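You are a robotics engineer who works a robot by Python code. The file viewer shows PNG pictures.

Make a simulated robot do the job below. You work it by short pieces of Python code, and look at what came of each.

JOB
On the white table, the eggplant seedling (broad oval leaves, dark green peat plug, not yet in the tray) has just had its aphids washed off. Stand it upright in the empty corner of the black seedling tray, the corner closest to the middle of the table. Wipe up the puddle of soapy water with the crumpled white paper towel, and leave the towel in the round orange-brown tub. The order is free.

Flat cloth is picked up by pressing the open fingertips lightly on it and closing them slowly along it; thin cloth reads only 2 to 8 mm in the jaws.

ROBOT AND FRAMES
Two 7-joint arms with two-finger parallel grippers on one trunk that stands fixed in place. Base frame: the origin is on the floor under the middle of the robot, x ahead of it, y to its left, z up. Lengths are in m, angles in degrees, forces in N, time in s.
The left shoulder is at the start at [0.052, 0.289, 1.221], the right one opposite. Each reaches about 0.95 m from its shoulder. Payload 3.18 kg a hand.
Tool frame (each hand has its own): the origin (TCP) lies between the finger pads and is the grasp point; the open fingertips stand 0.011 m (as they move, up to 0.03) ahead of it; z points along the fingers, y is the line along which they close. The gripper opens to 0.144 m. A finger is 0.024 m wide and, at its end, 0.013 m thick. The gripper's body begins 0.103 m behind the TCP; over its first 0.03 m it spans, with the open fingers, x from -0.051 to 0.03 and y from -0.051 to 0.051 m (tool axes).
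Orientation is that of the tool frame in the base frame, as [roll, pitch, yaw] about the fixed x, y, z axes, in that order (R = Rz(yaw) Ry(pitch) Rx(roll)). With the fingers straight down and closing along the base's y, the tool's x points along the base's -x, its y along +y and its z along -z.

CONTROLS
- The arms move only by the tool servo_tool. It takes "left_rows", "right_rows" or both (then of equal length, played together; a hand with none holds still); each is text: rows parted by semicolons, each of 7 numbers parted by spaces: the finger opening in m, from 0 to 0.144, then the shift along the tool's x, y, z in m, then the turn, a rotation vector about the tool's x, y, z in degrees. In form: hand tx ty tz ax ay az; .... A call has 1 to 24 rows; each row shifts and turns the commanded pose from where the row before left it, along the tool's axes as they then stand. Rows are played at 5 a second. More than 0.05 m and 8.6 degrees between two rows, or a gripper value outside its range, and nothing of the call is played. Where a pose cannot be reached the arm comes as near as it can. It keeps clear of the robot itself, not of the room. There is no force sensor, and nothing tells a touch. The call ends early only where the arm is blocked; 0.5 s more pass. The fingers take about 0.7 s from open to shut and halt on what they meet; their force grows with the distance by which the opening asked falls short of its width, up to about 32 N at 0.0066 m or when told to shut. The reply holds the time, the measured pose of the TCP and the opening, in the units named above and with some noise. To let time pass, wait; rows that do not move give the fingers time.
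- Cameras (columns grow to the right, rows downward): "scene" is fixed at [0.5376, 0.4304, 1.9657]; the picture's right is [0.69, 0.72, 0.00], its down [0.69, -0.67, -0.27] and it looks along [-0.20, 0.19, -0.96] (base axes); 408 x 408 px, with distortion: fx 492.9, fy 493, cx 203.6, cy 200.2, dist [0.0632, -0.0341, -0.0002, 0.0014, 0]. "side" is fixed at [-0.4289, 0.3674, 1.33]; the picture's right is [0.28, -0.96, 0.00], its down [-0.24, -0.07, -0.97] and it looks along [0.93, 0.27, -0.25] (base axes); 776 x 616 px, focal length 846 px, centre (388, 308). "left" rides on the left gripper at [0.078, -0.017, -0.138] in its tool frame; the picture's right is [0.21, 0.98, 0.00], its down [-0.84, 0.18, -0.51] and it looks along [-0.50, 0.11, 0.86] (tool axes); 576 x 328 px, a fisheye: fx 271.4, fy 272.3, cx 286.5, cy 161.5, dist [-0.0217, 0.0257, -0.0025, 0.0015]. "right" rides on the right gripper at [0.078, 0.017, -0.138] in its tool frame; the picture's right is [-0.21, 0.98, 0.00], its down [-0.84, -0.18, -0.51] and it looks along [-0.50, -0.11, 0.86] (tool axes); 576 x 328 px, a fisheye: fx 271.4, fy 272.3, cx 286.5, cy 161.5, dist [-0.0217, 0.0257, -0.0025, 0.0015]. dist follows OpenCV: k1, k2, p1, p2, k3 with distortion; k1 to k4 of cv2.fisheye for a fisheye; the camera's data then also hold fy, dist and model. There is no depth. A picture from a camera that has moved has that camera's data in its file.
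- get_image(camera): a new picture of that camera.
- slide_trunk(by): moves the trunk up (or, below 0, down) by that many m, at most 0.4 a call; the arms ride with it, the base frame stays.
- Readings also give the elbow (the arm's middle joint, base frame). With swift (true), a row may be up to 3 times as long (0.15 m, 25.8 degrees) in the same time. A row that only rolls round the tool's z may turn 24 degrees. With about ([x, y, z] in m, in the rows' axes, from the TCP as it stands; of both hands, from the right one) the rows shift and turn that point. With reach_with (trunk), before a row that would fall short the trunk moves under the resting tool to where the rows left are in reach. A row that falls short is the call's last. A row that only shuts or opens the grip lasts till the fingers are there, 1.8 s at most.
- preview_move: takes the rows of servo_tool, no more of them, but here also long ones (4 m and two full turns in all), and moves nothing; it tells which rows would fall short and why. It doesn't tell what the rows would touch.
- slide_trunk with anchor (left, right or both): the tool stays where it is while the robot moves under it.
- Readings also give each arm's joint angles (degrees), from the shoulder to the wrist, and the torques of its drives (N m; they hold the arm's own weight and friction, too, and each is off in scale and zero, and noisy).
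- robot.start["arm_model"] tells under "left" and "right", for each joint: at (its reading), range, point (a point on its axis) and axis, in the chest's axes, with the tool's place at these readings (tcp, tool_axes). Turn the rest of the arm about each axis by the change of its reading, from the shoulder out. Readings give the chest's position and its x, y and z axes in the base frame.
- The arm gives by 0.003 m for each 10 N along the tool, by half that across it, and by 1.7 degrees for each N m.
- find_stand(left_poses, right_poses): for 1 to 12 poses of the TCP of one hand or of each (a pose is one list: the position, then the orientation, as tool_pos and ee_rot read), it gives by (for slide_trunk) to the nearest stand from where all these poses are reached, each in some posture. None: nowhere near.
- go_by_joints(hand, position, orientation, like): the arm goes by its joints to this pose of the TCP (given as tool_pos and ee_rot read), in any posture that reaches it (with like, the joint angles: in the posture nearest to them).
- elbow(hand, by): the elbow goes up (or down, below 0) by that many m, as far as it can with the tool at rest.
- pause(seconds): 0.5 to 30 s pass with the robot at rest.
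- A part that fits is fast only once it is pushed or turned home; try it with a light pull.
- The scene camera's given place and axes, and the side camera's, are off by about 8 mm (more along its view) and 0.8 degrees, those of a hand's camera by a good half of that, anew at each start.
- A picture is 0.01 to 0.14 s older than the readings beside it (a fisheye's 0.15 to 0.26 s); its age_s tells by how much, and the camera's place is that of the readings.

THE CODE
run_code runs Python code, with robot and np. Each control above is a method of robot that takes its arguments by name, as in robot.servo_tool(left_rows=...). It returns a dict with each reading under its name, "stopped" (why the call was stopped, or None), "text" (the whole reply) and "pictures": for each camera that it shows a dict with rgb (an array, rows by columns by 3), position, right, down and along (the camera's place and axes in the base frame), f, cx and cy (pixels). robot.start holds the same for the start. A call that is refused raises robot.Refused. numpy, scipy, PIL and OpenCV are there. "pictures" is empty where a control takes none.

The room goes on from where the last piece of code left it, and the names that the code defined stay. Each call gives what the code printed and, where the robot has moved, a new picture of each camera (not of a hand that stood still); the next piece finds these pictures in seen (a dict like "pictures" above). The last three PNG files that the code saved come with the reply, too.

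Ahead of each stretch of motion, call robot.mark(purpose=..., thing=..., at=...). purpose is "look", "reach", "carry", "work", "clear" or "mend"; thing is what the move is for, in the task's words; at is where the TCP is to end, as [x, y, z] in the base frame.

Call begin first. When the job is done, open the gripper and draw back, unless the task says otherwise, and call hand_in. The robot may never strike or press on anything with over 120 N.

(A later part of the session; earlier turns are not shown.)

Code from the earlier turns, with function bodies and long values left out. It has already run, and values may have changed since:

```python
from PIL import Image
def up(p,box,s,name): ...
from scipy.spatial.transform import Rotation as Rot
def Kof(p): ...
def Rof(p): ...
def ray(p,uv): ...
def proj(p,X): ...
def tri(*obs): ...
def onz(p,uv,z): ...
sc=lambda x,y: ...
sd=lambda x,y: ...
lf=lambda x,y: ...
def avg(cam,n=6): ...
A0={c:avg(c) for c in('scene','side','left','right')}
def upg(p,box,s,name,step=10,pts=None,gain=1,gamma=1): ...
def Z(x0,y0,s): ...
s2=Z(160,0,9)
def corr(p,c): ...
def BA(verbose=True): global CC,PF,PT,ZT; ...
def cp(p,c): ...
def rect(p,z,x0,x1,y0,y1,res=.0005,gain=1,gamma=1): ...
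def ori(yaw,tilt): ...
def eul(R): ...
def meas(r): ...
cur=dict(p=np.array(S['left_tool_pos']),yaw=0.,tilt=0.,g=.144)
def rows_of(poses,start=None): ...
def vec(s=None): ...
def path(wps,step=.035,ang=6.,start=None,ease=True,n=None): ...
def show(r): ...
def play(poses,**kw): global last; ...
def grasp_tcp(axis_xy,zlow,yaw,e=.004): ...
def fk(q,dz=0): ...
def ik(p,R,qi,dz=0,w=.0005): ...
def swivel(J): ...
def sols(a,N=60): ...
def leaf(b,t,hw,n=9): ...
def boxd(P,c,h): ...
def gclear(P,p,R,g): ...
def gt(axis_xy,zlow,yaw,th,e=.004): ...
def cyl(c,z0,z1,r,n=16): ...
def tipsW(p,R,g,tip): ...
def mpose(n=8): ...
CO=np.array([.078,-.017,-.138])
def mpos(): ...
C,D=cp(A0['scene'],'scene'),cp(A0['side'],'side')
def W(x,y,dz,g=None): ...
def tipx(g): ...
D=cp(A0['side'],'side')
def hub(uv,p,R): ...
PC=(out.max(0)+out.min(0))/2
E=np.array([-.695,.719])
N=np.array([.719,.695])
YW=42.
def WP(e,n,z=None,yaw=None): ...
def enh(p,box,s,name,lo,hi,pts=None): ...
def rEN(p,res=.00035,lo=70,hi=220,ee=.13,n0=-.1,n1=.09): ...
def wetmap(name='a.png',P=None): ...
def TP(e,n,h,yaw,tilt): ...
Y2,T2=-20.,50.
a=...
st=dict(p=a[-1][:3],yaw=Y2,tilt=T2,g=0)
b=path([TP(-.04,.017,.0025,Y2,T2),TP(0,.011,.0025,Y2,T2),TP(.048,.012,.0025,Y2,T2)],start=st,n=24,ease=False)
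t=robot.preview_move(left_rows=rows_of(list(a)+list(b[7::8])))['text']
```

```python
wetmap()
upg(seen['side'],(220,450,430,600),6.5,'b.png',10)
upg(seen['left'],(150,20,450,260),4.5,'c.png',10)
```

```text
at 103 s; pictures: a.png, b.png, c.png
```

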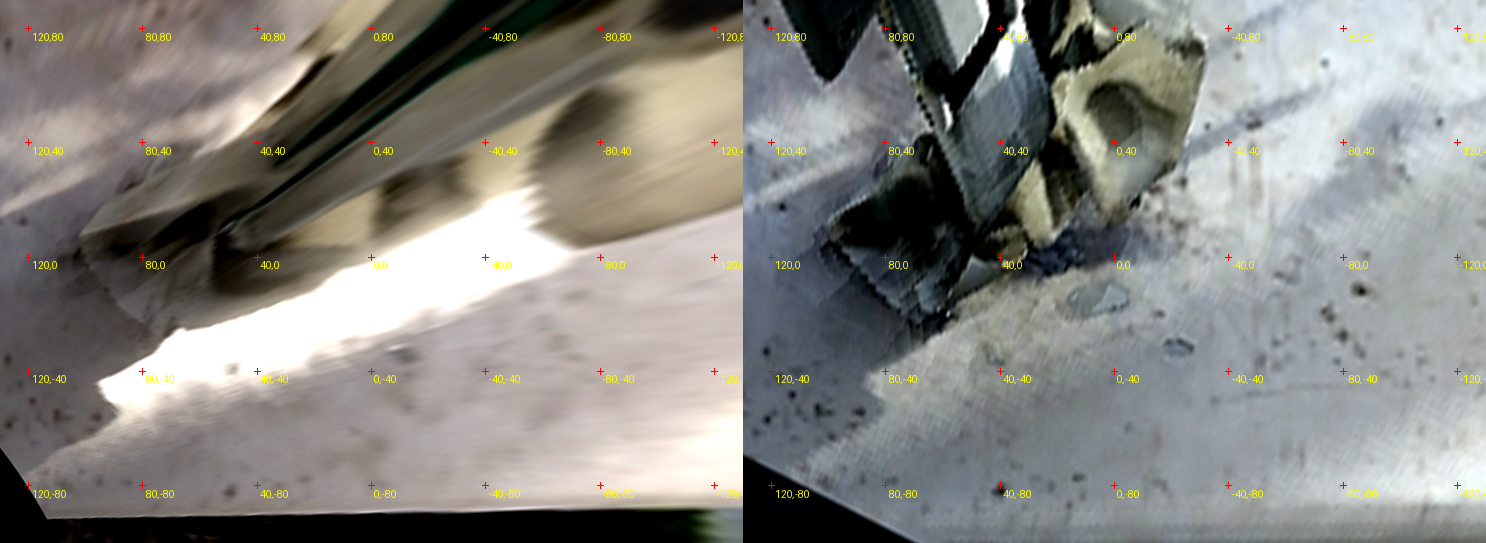

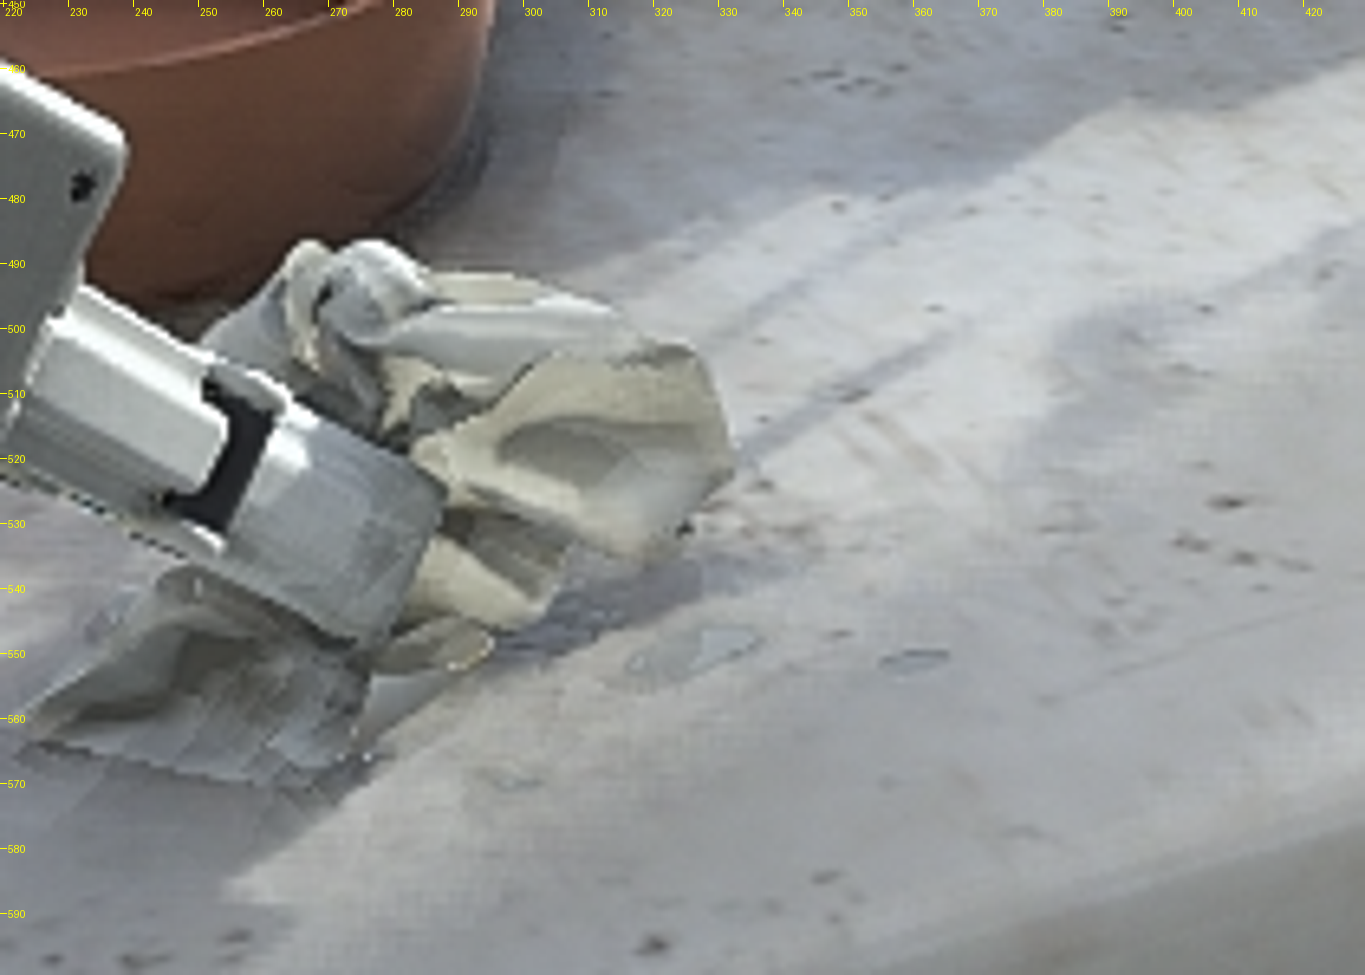

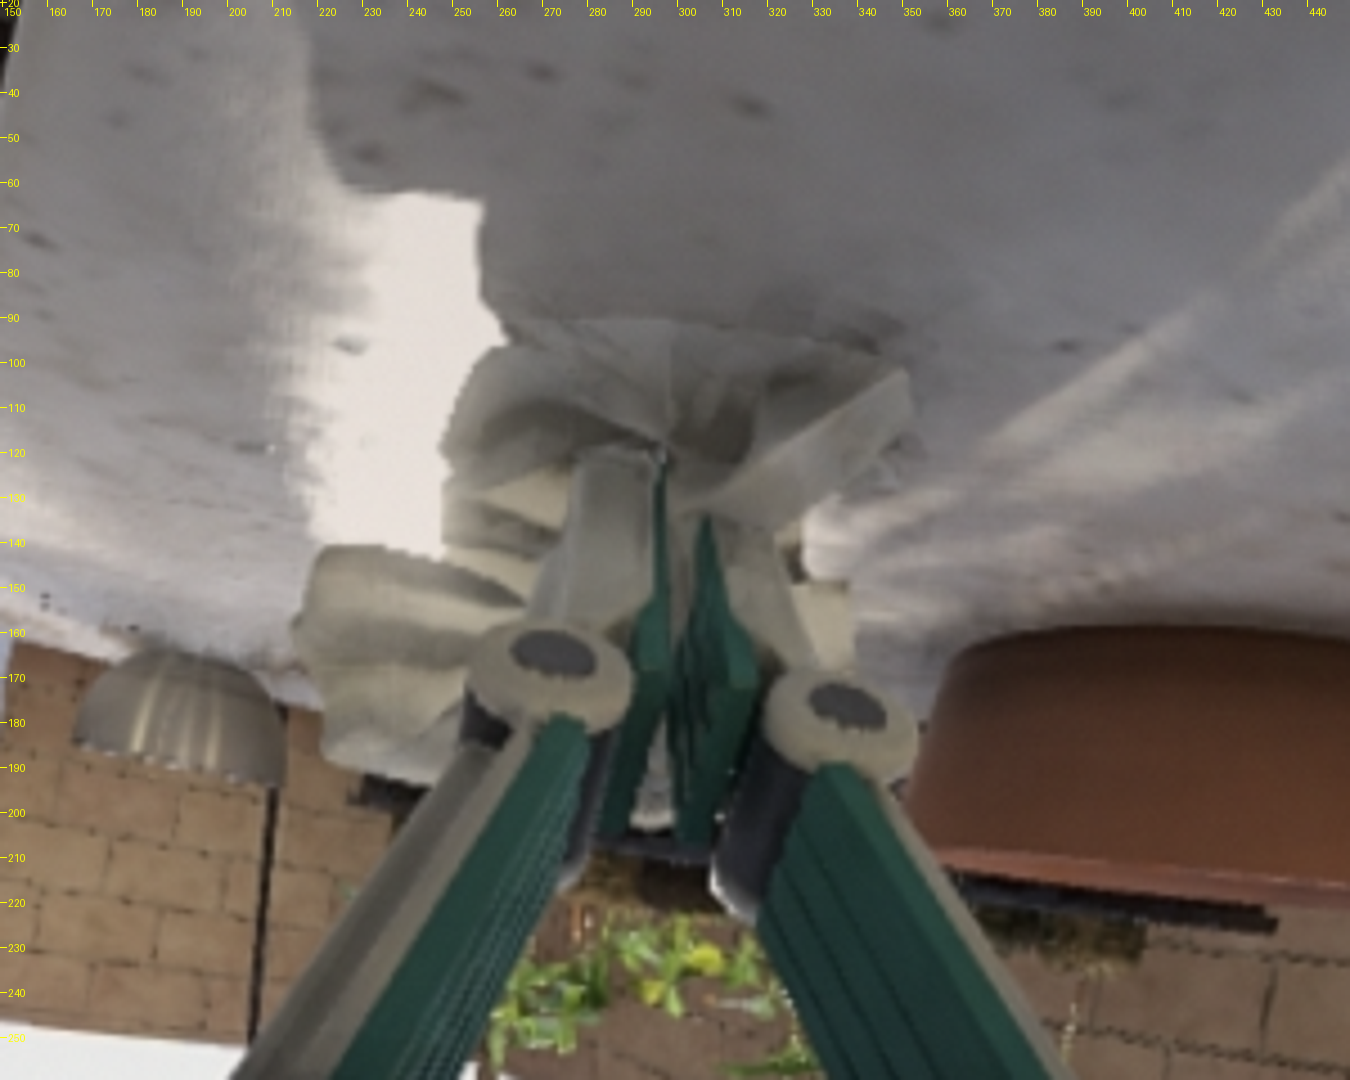

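```python
h=.0025
a=path([TP(.036,-.014,h,Y2,T2),TP(.012,-.019,h,Y2,T2),TP(-.025,-.014,h,Y2,T2),TP(-.062,-.022,h,Y2,T2)],n=24,ease=False)
st=dict(p=a[-1][:3],yaw=Y2,tilt=T2,g=0)
b=path([TP(-.07,-.012,.016,Y2,T2-2),TP(-.06,.03,.055,Y2,T2-16),TP(-.035,.085,.09,Y2,T2-32)],start=st,step=.025)
t=robot.preview_move(left_rows=rows_of(list(a[3::4])+list(b)))['text'];print(t,len(b))
if 'every row' in t:
    robot.mark(purpose='work',thing='puddle of soapy water',at=[float(v) for v in a[-1][:3]])
    r=play(a)
    robot.mark(purpose='carry',thing='paper towel',at=[.399,.806,.96])
    r=play(b)
```

```text
every row is in reach 9
{'stopped': None, 'time_s': 108.3, 'left_tool_pos': [0.2907, 0.5883, 0.9316], 'left_ee_rot': [179.9, 49.7, 160.1], 'left_finger_gap': 0.0022, 'left_joint angles': [121.5, 37.2, 114.8, 122.8, 59.3, 109.8, -31.7], 'left_joint torques': [8.07, -9.21, -5.08, -2.11, 0.15, 0.71, 0.02], 'left_elbow': [0.295, 0.5305, 1.35], 'chest position': [0.0324, 0.0009, 1.2199]}
err mm [0.4 0.2 0.8] deg [0.16 0.26 0.18]
{'stopped': None, 'time_s': 110.6, 'left_tool_pos': [0.3592, 0.6789, 1.0204], 'left_ee_rot': [179.9, 17.9, 160.2], 'left_finger_gap': 0.0022, 'left_joint angles': [108.5, 11.3, 95.8, 104.4, 53.2, 108.6, 10.7], 'left_joint torques': [14.6, -4.17, -9.41, -4.46, 0.3, 0.27, 0.16], 'left_elbow': [0.3867, 0.3907, 1.3274], 'chest position': [0.0304, 0.0, 1.2211]}
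err mm [0.6 0.7 0.3] deg [0.12 0.06 0.23]
at 111 s; pictures: scene, left, side
```

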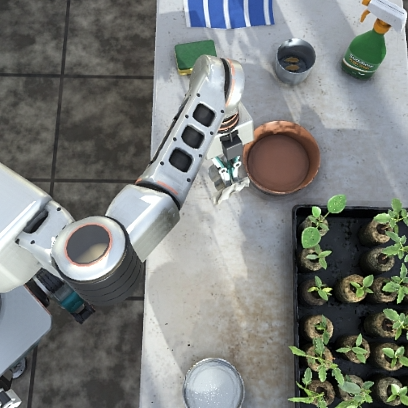

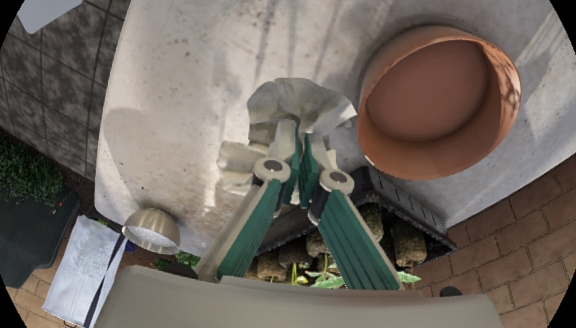

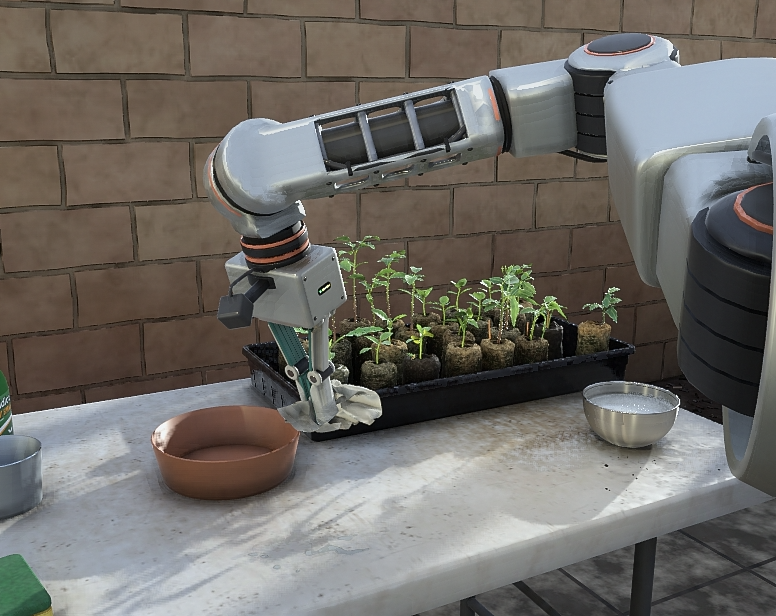

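```python
B5={c:avg(c,4) for c in('side','scene')}
ims=[rEN(cp(B5['scene'],'scene'),lo=90,hi=230),rEN(cp(B5['side'],'side'),lo=90,hi=220),rEN(cp(A0['scene'],'scene'),lo=90,hi=230),rEN(cp(A0['side'],'side'),lo=90,hi=220)]
w,hh=ims[0].size;im=Image.new('RGB',(2*w,2*hh));[im.paste(i,(w*(k%2),hh*(k//2))) for k,i in enumerate(ims)];im.save('a.png')
enh(B5['side'],(220,480,430,600),6.5,'b.png',100,220)
```

```text
at 111 s; pictures: a.png, b.png
```

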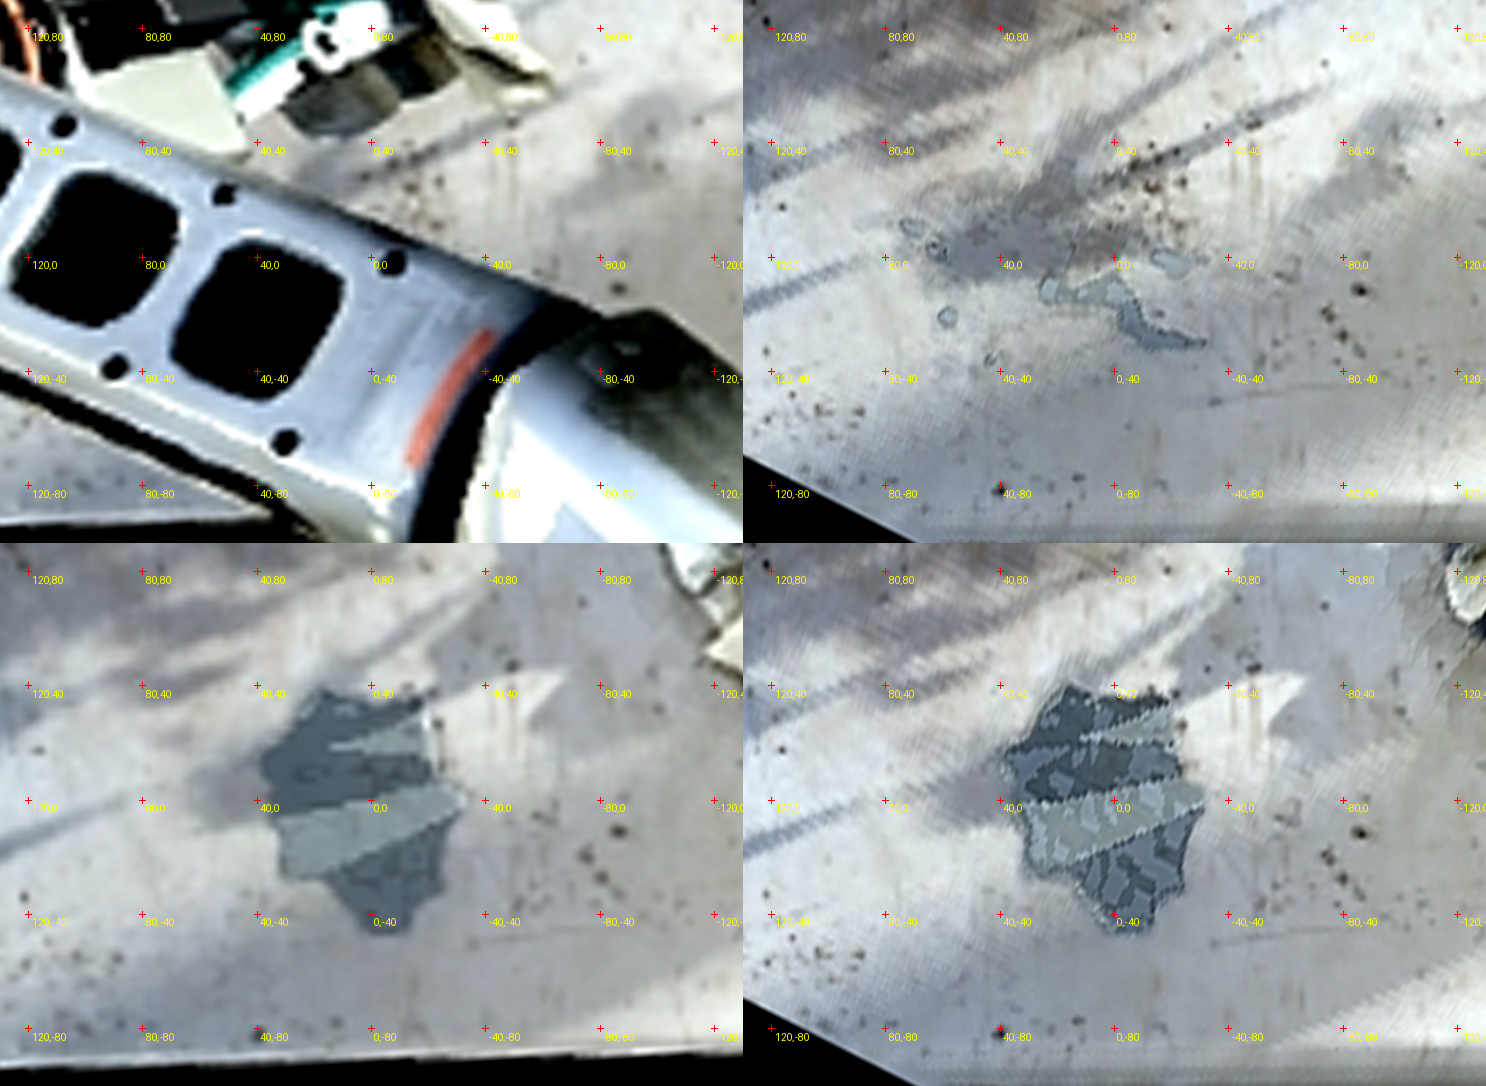

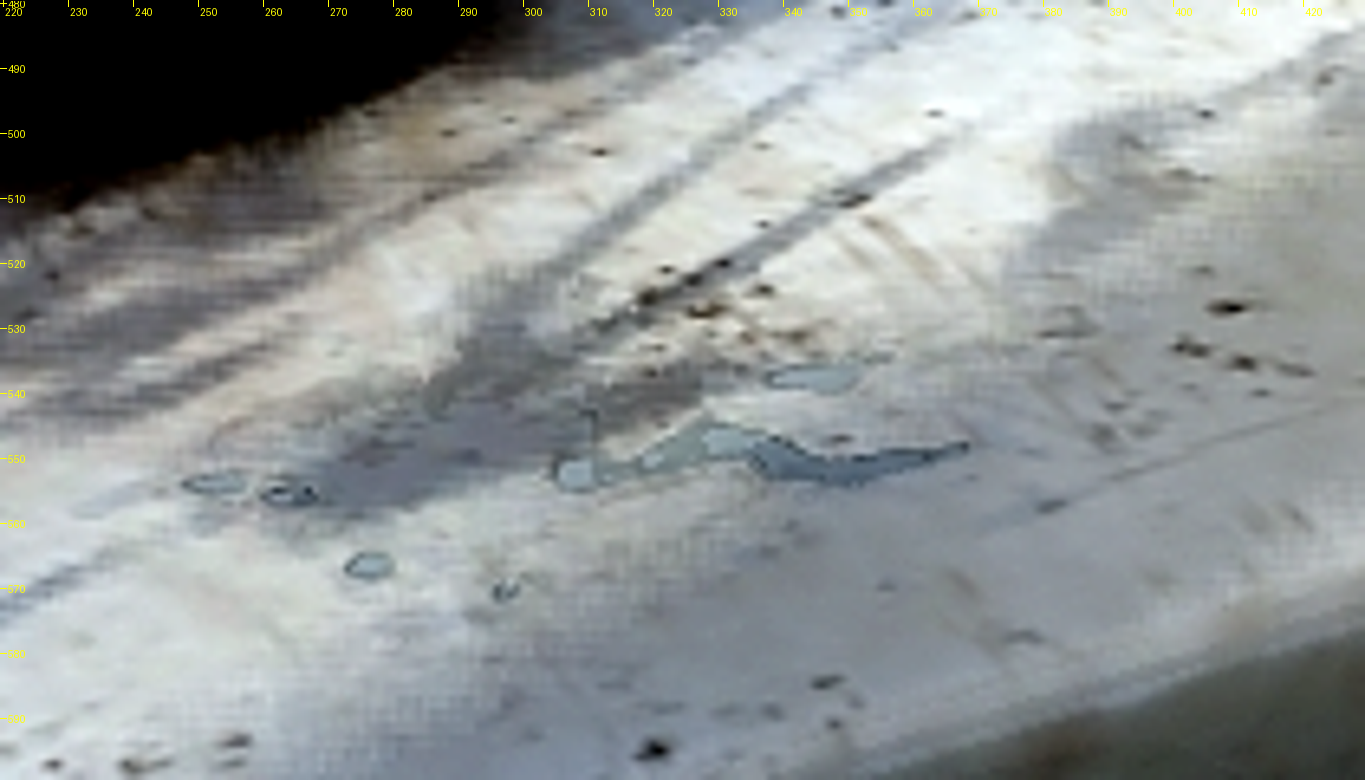

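```python
B5['left']=avg('left',4)
upg(B5['left'],(195,60,385,220),7,'a.png',10)
upg(B5['side'],(265,355,395,450),10,'b.png',10)
upg(B5['scene'],(195,150,265,220),12,'c.png',10)
print(cur)
```

```text
{'p': array([0.35860797, 0.67821485, 1.0201234 ]), 'yaw': np.float64(-20.0), 'tilt': np.float64(18.000000000000004), 'g': np.float64(0.0)}
at 111 s; pictures: a.png, b.png, c.png
```

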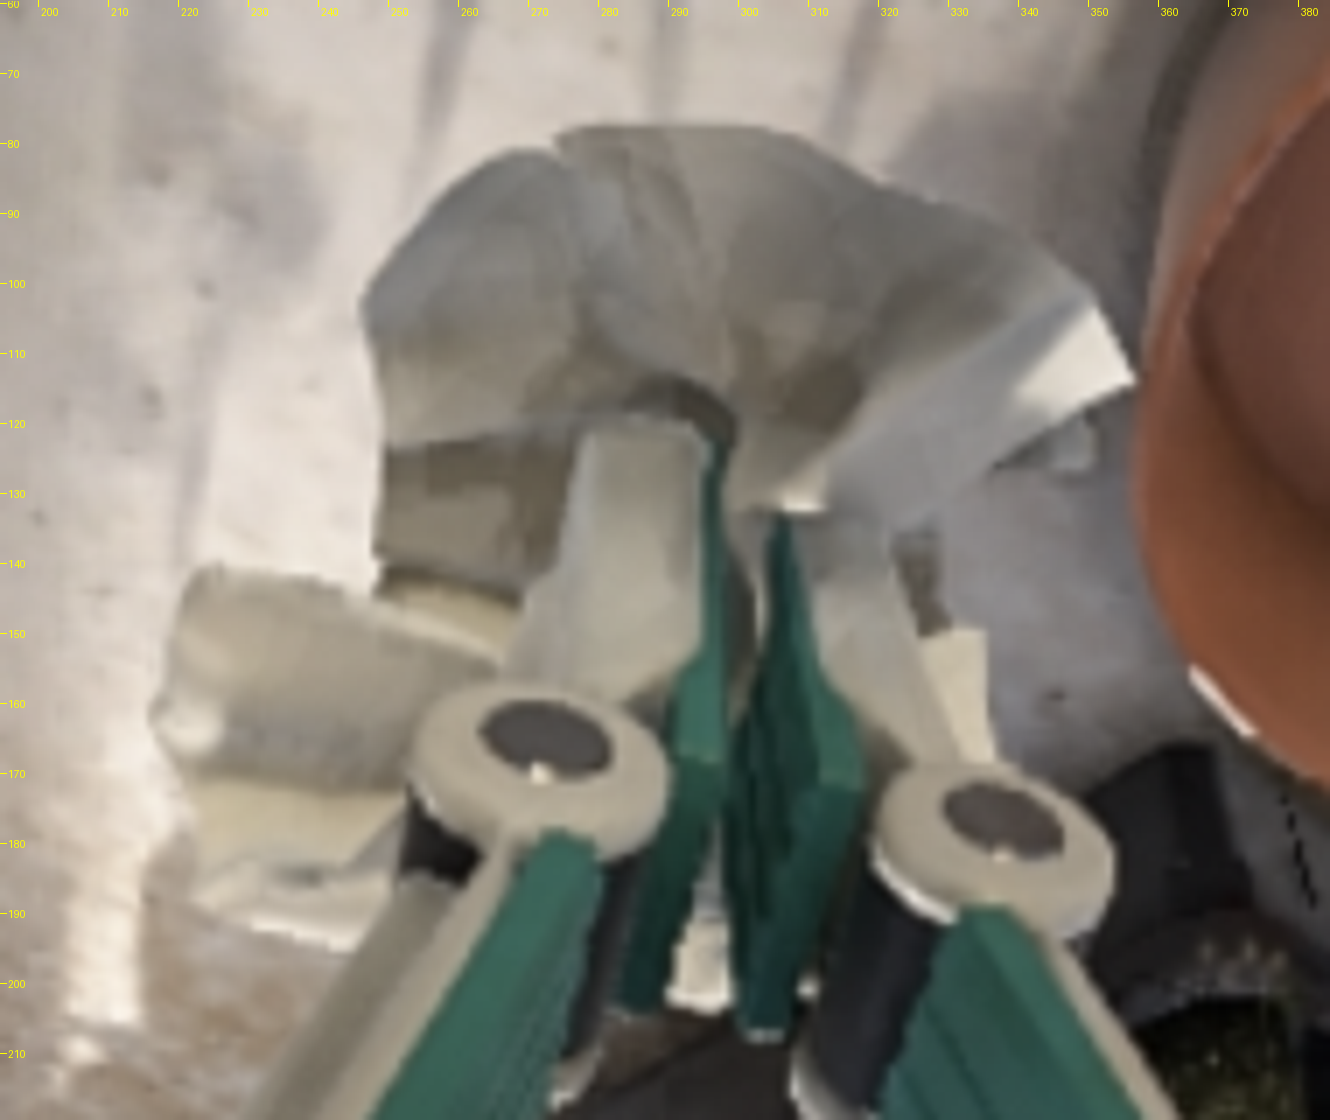

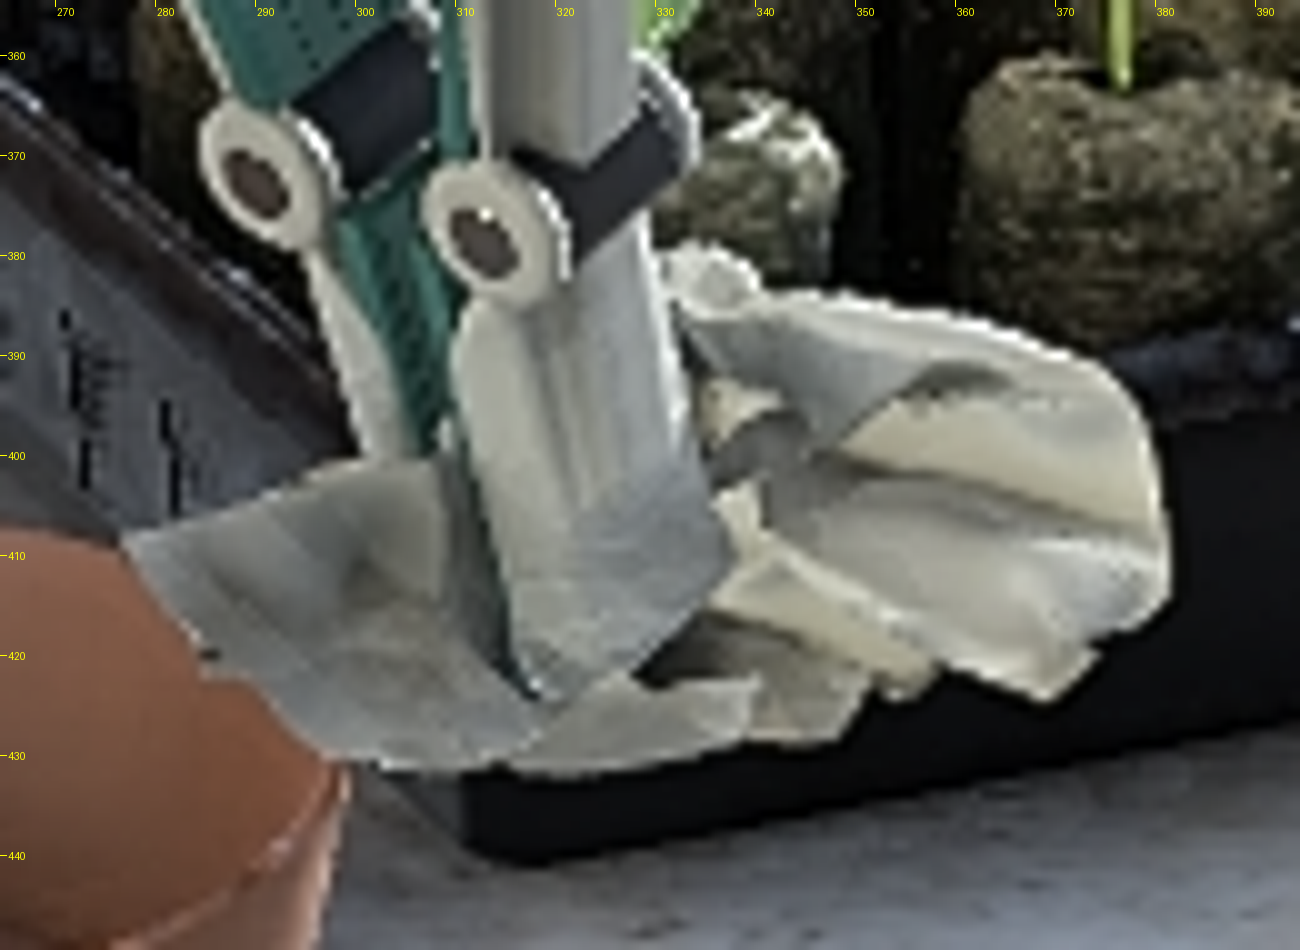

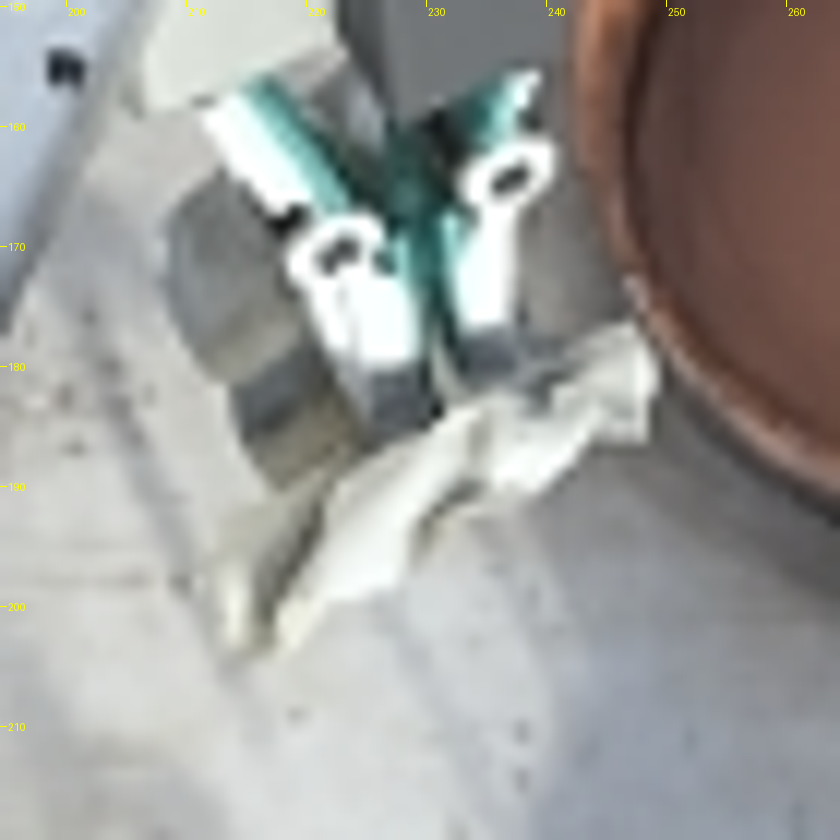

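```python
l6=Z(195,60,7);d8=Z(265,355,10);s6=Z(195,150,12);L6=cp(B5['left'],'left');pc,Rc=cur['p'],ori(cur['yaw'],cur['tilt'])
lob=[]
for a_,b_ in[((207,565),(1045,700)),((150,715),(1168,595)),((200,905),(1140,395)),((375,550),(840,738)),((362,300),(745,735)),((1135,380),(125,540))]:
    X,e=tri((L6,l6(*a_)),(D,d8(*b_)));lob.append((X-pc)@Rc);print(((X-pc)@Rc).round(3),e)
def oriL(phi,th,psi):
    ax=np.array([-np.sin(np.radians(phi)),np.cos(np.radians(phi)),0])
    return Rot.from_rotvec(ax*np.radians(th)).as_matrix()@ori(psi,0)
print(np.abs(oriL(160,18,-20)-Rc).max())
for psi in(-125,-135,-145):
    R=oriL(160,52,psi);print(psi,[(R@(l-[0,0,.0237])).round(3) for l in lob],'cam',(R@(CO-[0,0,.0237])).round(3))
```

```text
[-0.016 -0.047  0.032] [0.0003, 0.0003]
[-0.034 -0.051  0.03 ] [0.0003, 0.0003]
[-0.046 -0.042  0.015] [0.0005, 0.0005]
[-0.008 -0.029  0.033] [0.0032, 0.0032]
[ 0.018 -0.035  0.017] [0.0026, 0.0026]
[ 0.034  0.026 -0.004] [0.0001, 0.0001]
1.1102230246251565e-16
-125 [array([-0.023,  0.005, -0.044]), array([-0.035, -0.008, -0.05 ]), array([-0.048, -0.018, -0.036]), array([-0.01 ,  0.004, -0.029]), array([-0.013,  0.033, -0.019]), array([0.008, 0.025, 0.044])] cam [-0.09   0.118  0.103]
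-135 [array([-0.02 ,  0.013, -0.044]), array([-0.033,  0.003, -0.052]), array([-0.047, -0.008, -0.04 ]), array([-0.008,  0.008, -0.029]), array([-0.008,  0.036, -0.015]), array([0.009, 0.018, 0.047])] cam [-0.083  0.113  0.113]
-145 [array([-0.016,  0.021, -0.043]), array([-0.03 ,  0.013, -0.052]), array([-0.046,  0.002, -0.043]), array([-0.006,  0.013, -0.028]), array([-0.003,  0.038, -0.011]), array([0.008, 0.011, 0.05 ])] cam [-0.077  0.106  0.124]
at 111 s; pictures: none, as the robot has not moved
```

```python
# poses: x,y,z, psi, theta (lean towards azimuth PHI), gap
PHI=160.
ori_old=ori
def ori(psi,th): 
    ax=np.array([-np.sin(np.radians(PHI)),np.cos(np.radians(PHI)),0])
    return Rot.from_rotvec(ax*np.radians(th)).as_matrix()@ori_old(psi,0)
PS,T3=-140.,52.
def TQ(e,n,h,psi=PS,th=T3):
    R=ori(psi,th);return np.r_[np.r_[PC+e*E+n*N,ZT+h]-.0237*R[:,2],psi,th,0.]
a=path([TQ(-.06,.04,.088,-75,34),TQ(-.078,0,.066,-128,49),TQ(-.08,-.007,.042),TQ(-.077,-.008,.027)],step=.02,ang=7.8)
st=dict(p=a[-1][:3],yaw=PS,tilt=T3,g=0)
b=path([TQ(-.044,-.003,.026),TQ(-.025,.005,.026),TQ(0,.005,.026),TQ(.026,.006,.026),TQ(.042,.022,.026)],start=st,n=24,ease=False)
print(len(a))
t=robot.preview_move(left_rows=rows_of(list(a)+list(b[11::12])))['text'];print(t)
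if 'every row' in t:
    robot.mark(purpose='work',thing='puddle of soapy water',at=[float(v) for v in b[-1][:3]])
    r=play(a);Bm=robot.get_image(camera='side')['pictures']['side'];upg(Bm,(220,450,430,600),6.5,'c.png',10)
    r=play(b)
```

```text
19
every row is in reach
{'stopped': None, 'time_s': 114.8, 'left_tool_pos': [0.311, 0.588, 0.9453], 'left_ee_rot': [132.0, -23.1, 50.4], 'left_finger_gap': 0.002, 'left_joint angles': [148.8, 44.5, 112.2, 122.2, 61.0, 80.0, -136.4], 'left_joint torques': [5.12, -14.59, -0.87, -3.91, 0.22, 0.83, -0.01], 'left_elbow': [0.1868, 0.5637, 1.4202], 'chest position': [0.0305, 0.0002, 1.2211]}
err mm [ 0.7  0.7 -0.2] deg [-0.11  0.03 -0.05]
{'stopped': None, 'time_s': 120.4, 'left_tool_pos': [0.2508, 0.6932, 0.9447], 'left_ee_rot': [132.1, -23.3, 50.4], 'left_finger_gap': 0.0026, 'left_joint angles': [151.1, 54.2, 101.2, 102.0, 46.2, 91.8, -131.2], 'left_joint torques': [2.72, -18.27, -2.01, -4.79, 0.42, 0.9, 0.02], 'left_elbow': [0.1497, 0.6032, 1.3825], 'chest position': [0.0305, 0.0, 1.2211]}
err mm [ 1.7 -0.5  0.2] deg [ 0.1  -0.03 -0.01]
at 120 s; pictures: scene, left, side, c.png
```

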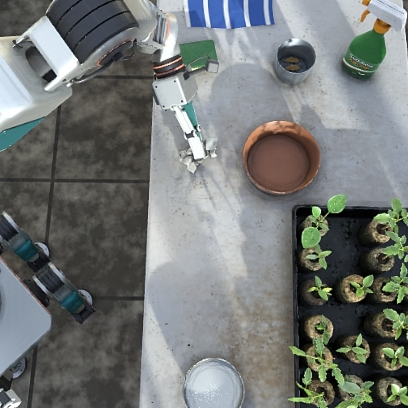

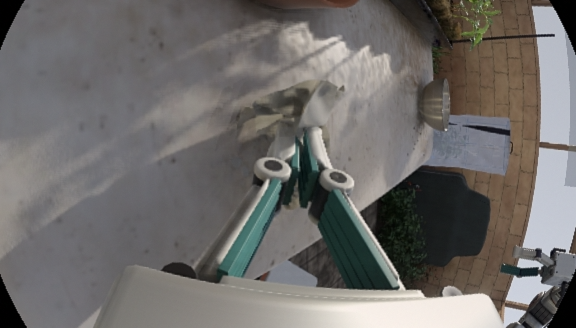

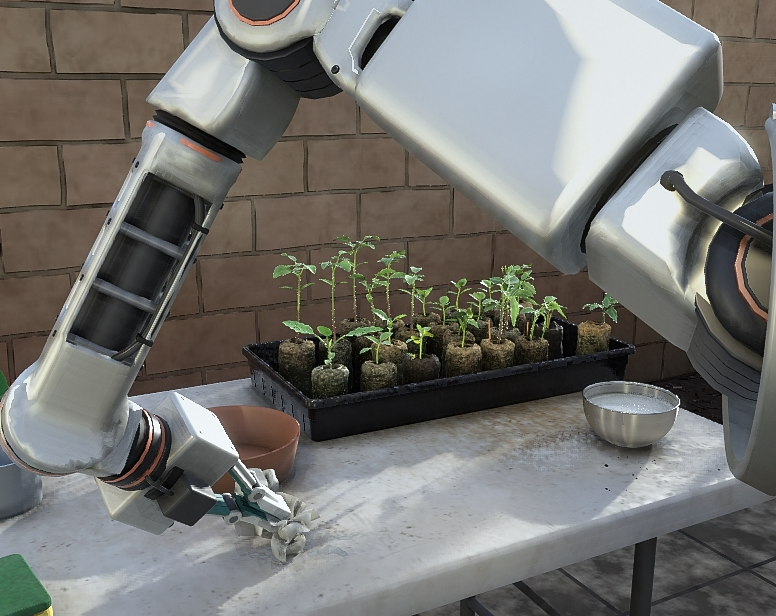

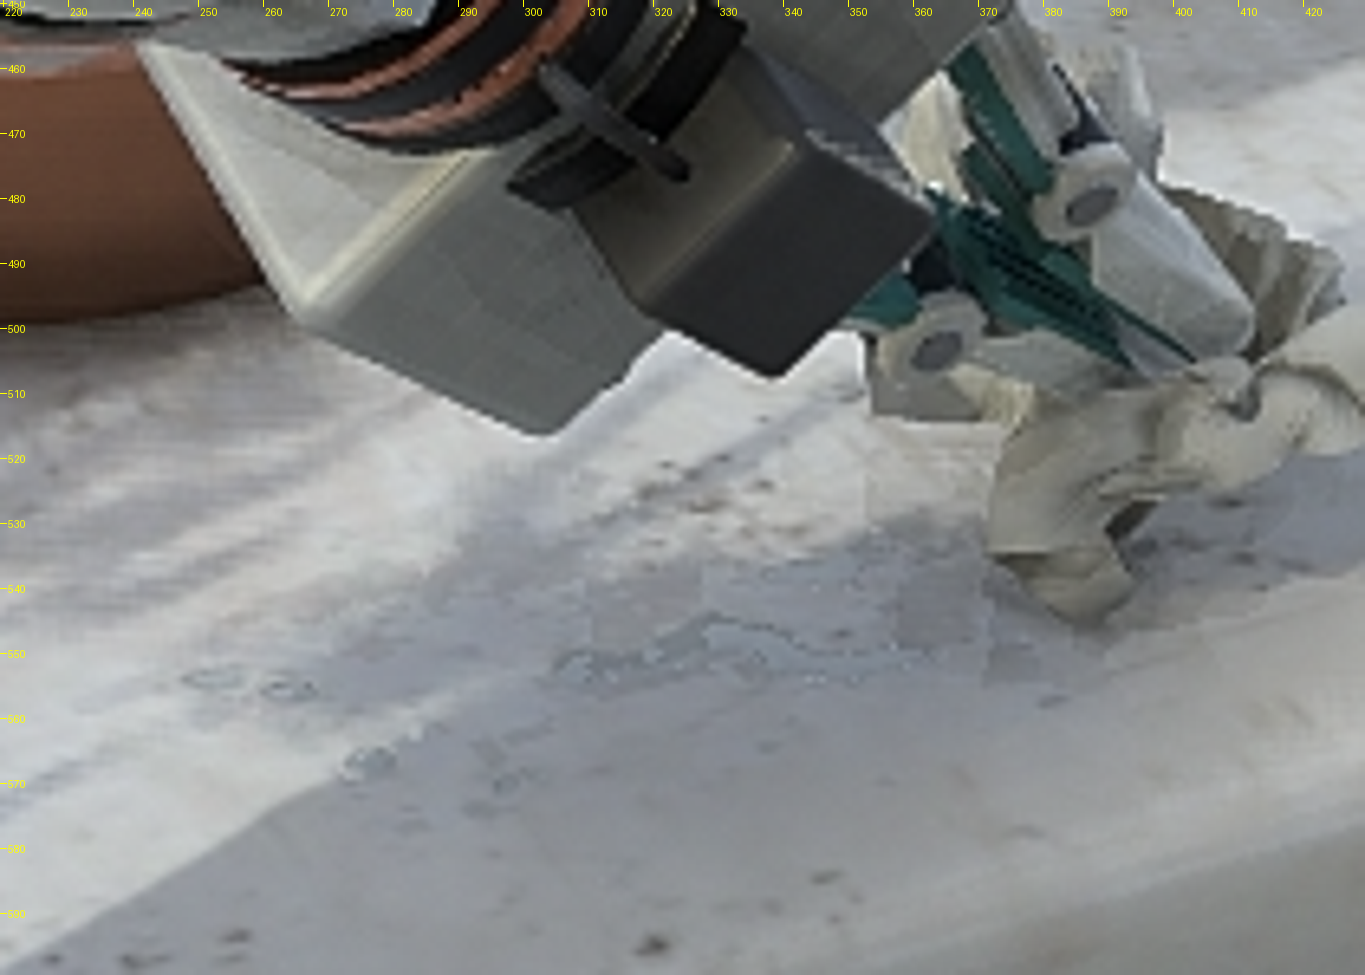

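```python
wetmap()
upg(seen['side'],(220,450,430,600),6.5,'b.png',10)
```

```text
at 120 s; pictures: a.png, b.png
```

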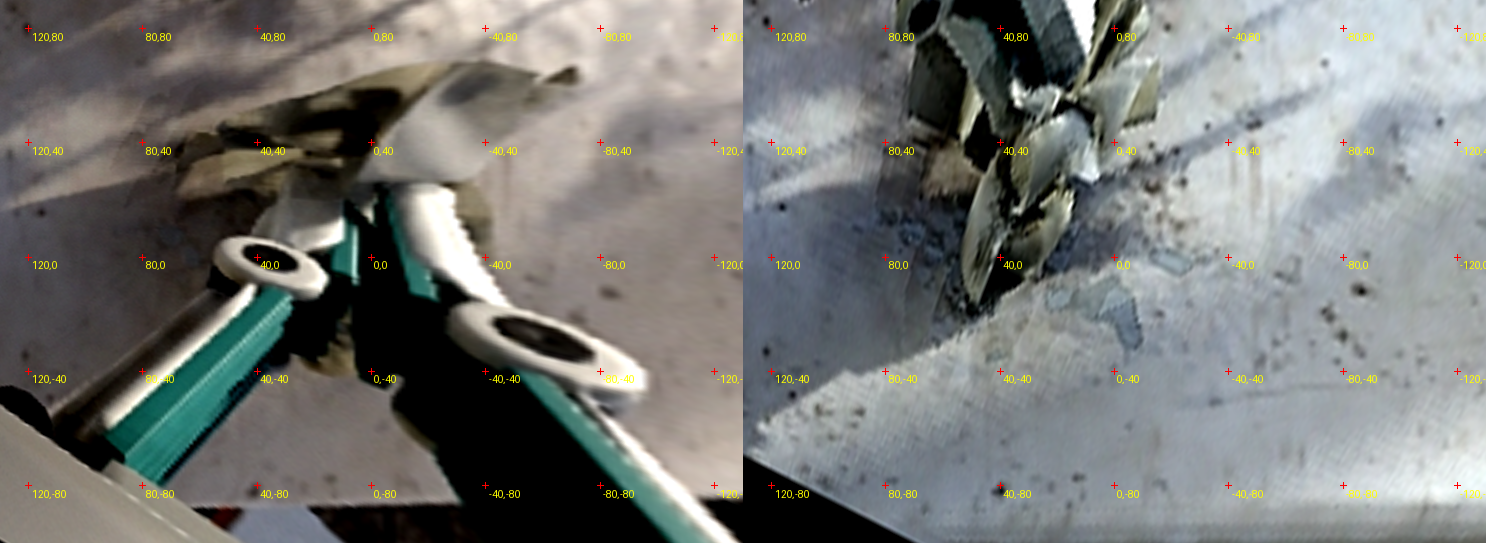

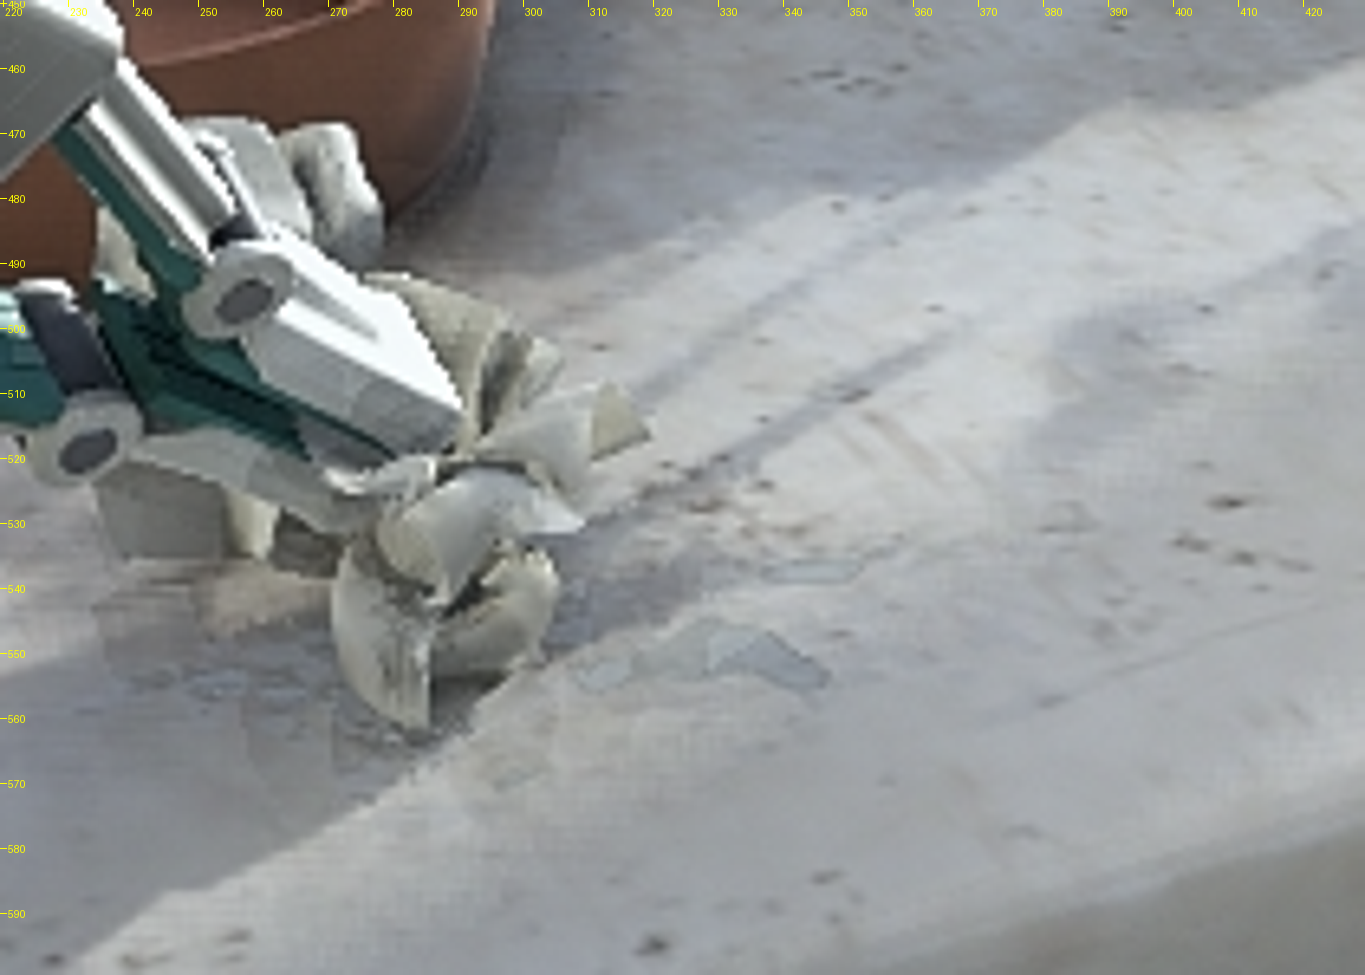

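```python
h=.013
a=path([TQ(.04,.026,.016),TQ(.03,.018,h),TQ(.012,.007,h),TQ(-.015,.008,h),TQ(-.04,.003,h),TQ(-.058,.012,h)],n=24,ease=False)
for q in(a[3],):
    R=ori(q[3],q[4]);print([round((q[:3]+R@np.array(v))[2]-ZT,3) for v in[(-.012,-.014,.0237),(-.015,-.024,-.038),(-.051,-.051,-.103),(-.051,-.02,-.103)]])
t=robot.preview_move(left_rows=rows_of(list(a)))['text'];print(t)
if 'every row' in t:
    robot.mark(purpose='work',thing='puddle of soapy water',at=[float(v) for v in a[-1][:3]])
    r=play(a)
```

```text
[np.float64(-0.001), np.float64(0.029), np.float64(0.036), np.float64(0.058)]
every row is in reach
{'stopped': None, 'time_s': 129.5, 'left_tool_pos': [0.3119, 0.6159, 0.9302], 'left_ee_rot': [132.1, -23.3, 50.4], 'left_finger_gap': 0.0021, 'left_joint angles': [148.5, 48.5, 112.9, 116.1, 59.5, 79.2, -133.8], 'left_joint torques': [5.14, -16.42, -0.87, -3.77, 0.32, 0.8, 0.06], 'left_elbow': [0.1776, 0.5809, 1.403], 'chest position': [0.0305, 0.0001, 1.2211]}
err mm [ 0.5  1.1 -1.3] deg [ 0.1  -0.03 -0.01]
at 130 s; pictures: scene, left, side
```

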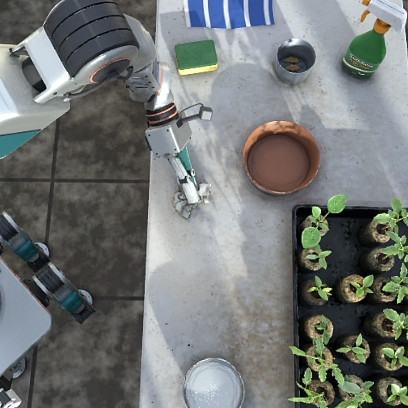

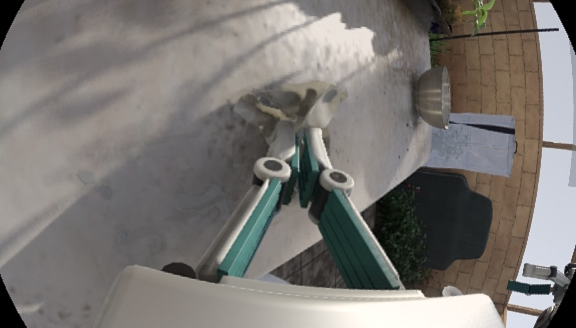

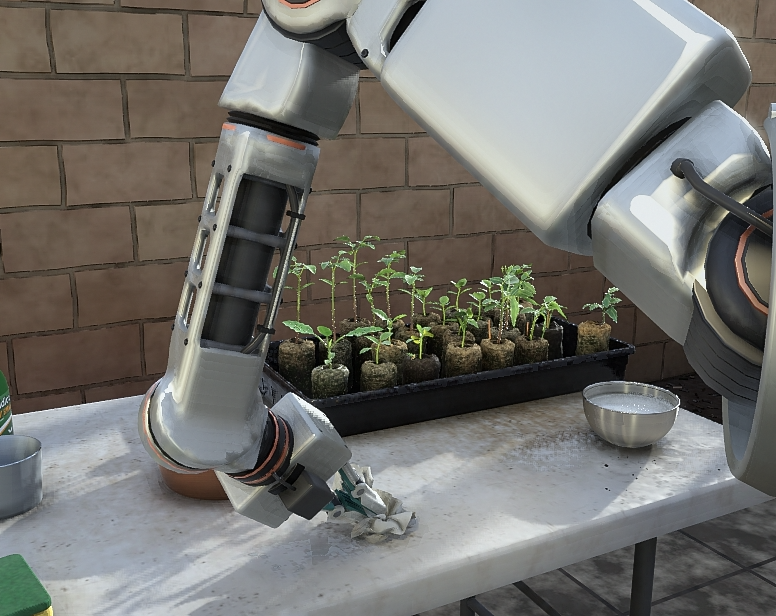

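```python
wetmap()
upg(seen['side'],(220,450,430,600),6.5,'b.png',10)
```

```text
at 130 s; pictures: a.png, b.png
```

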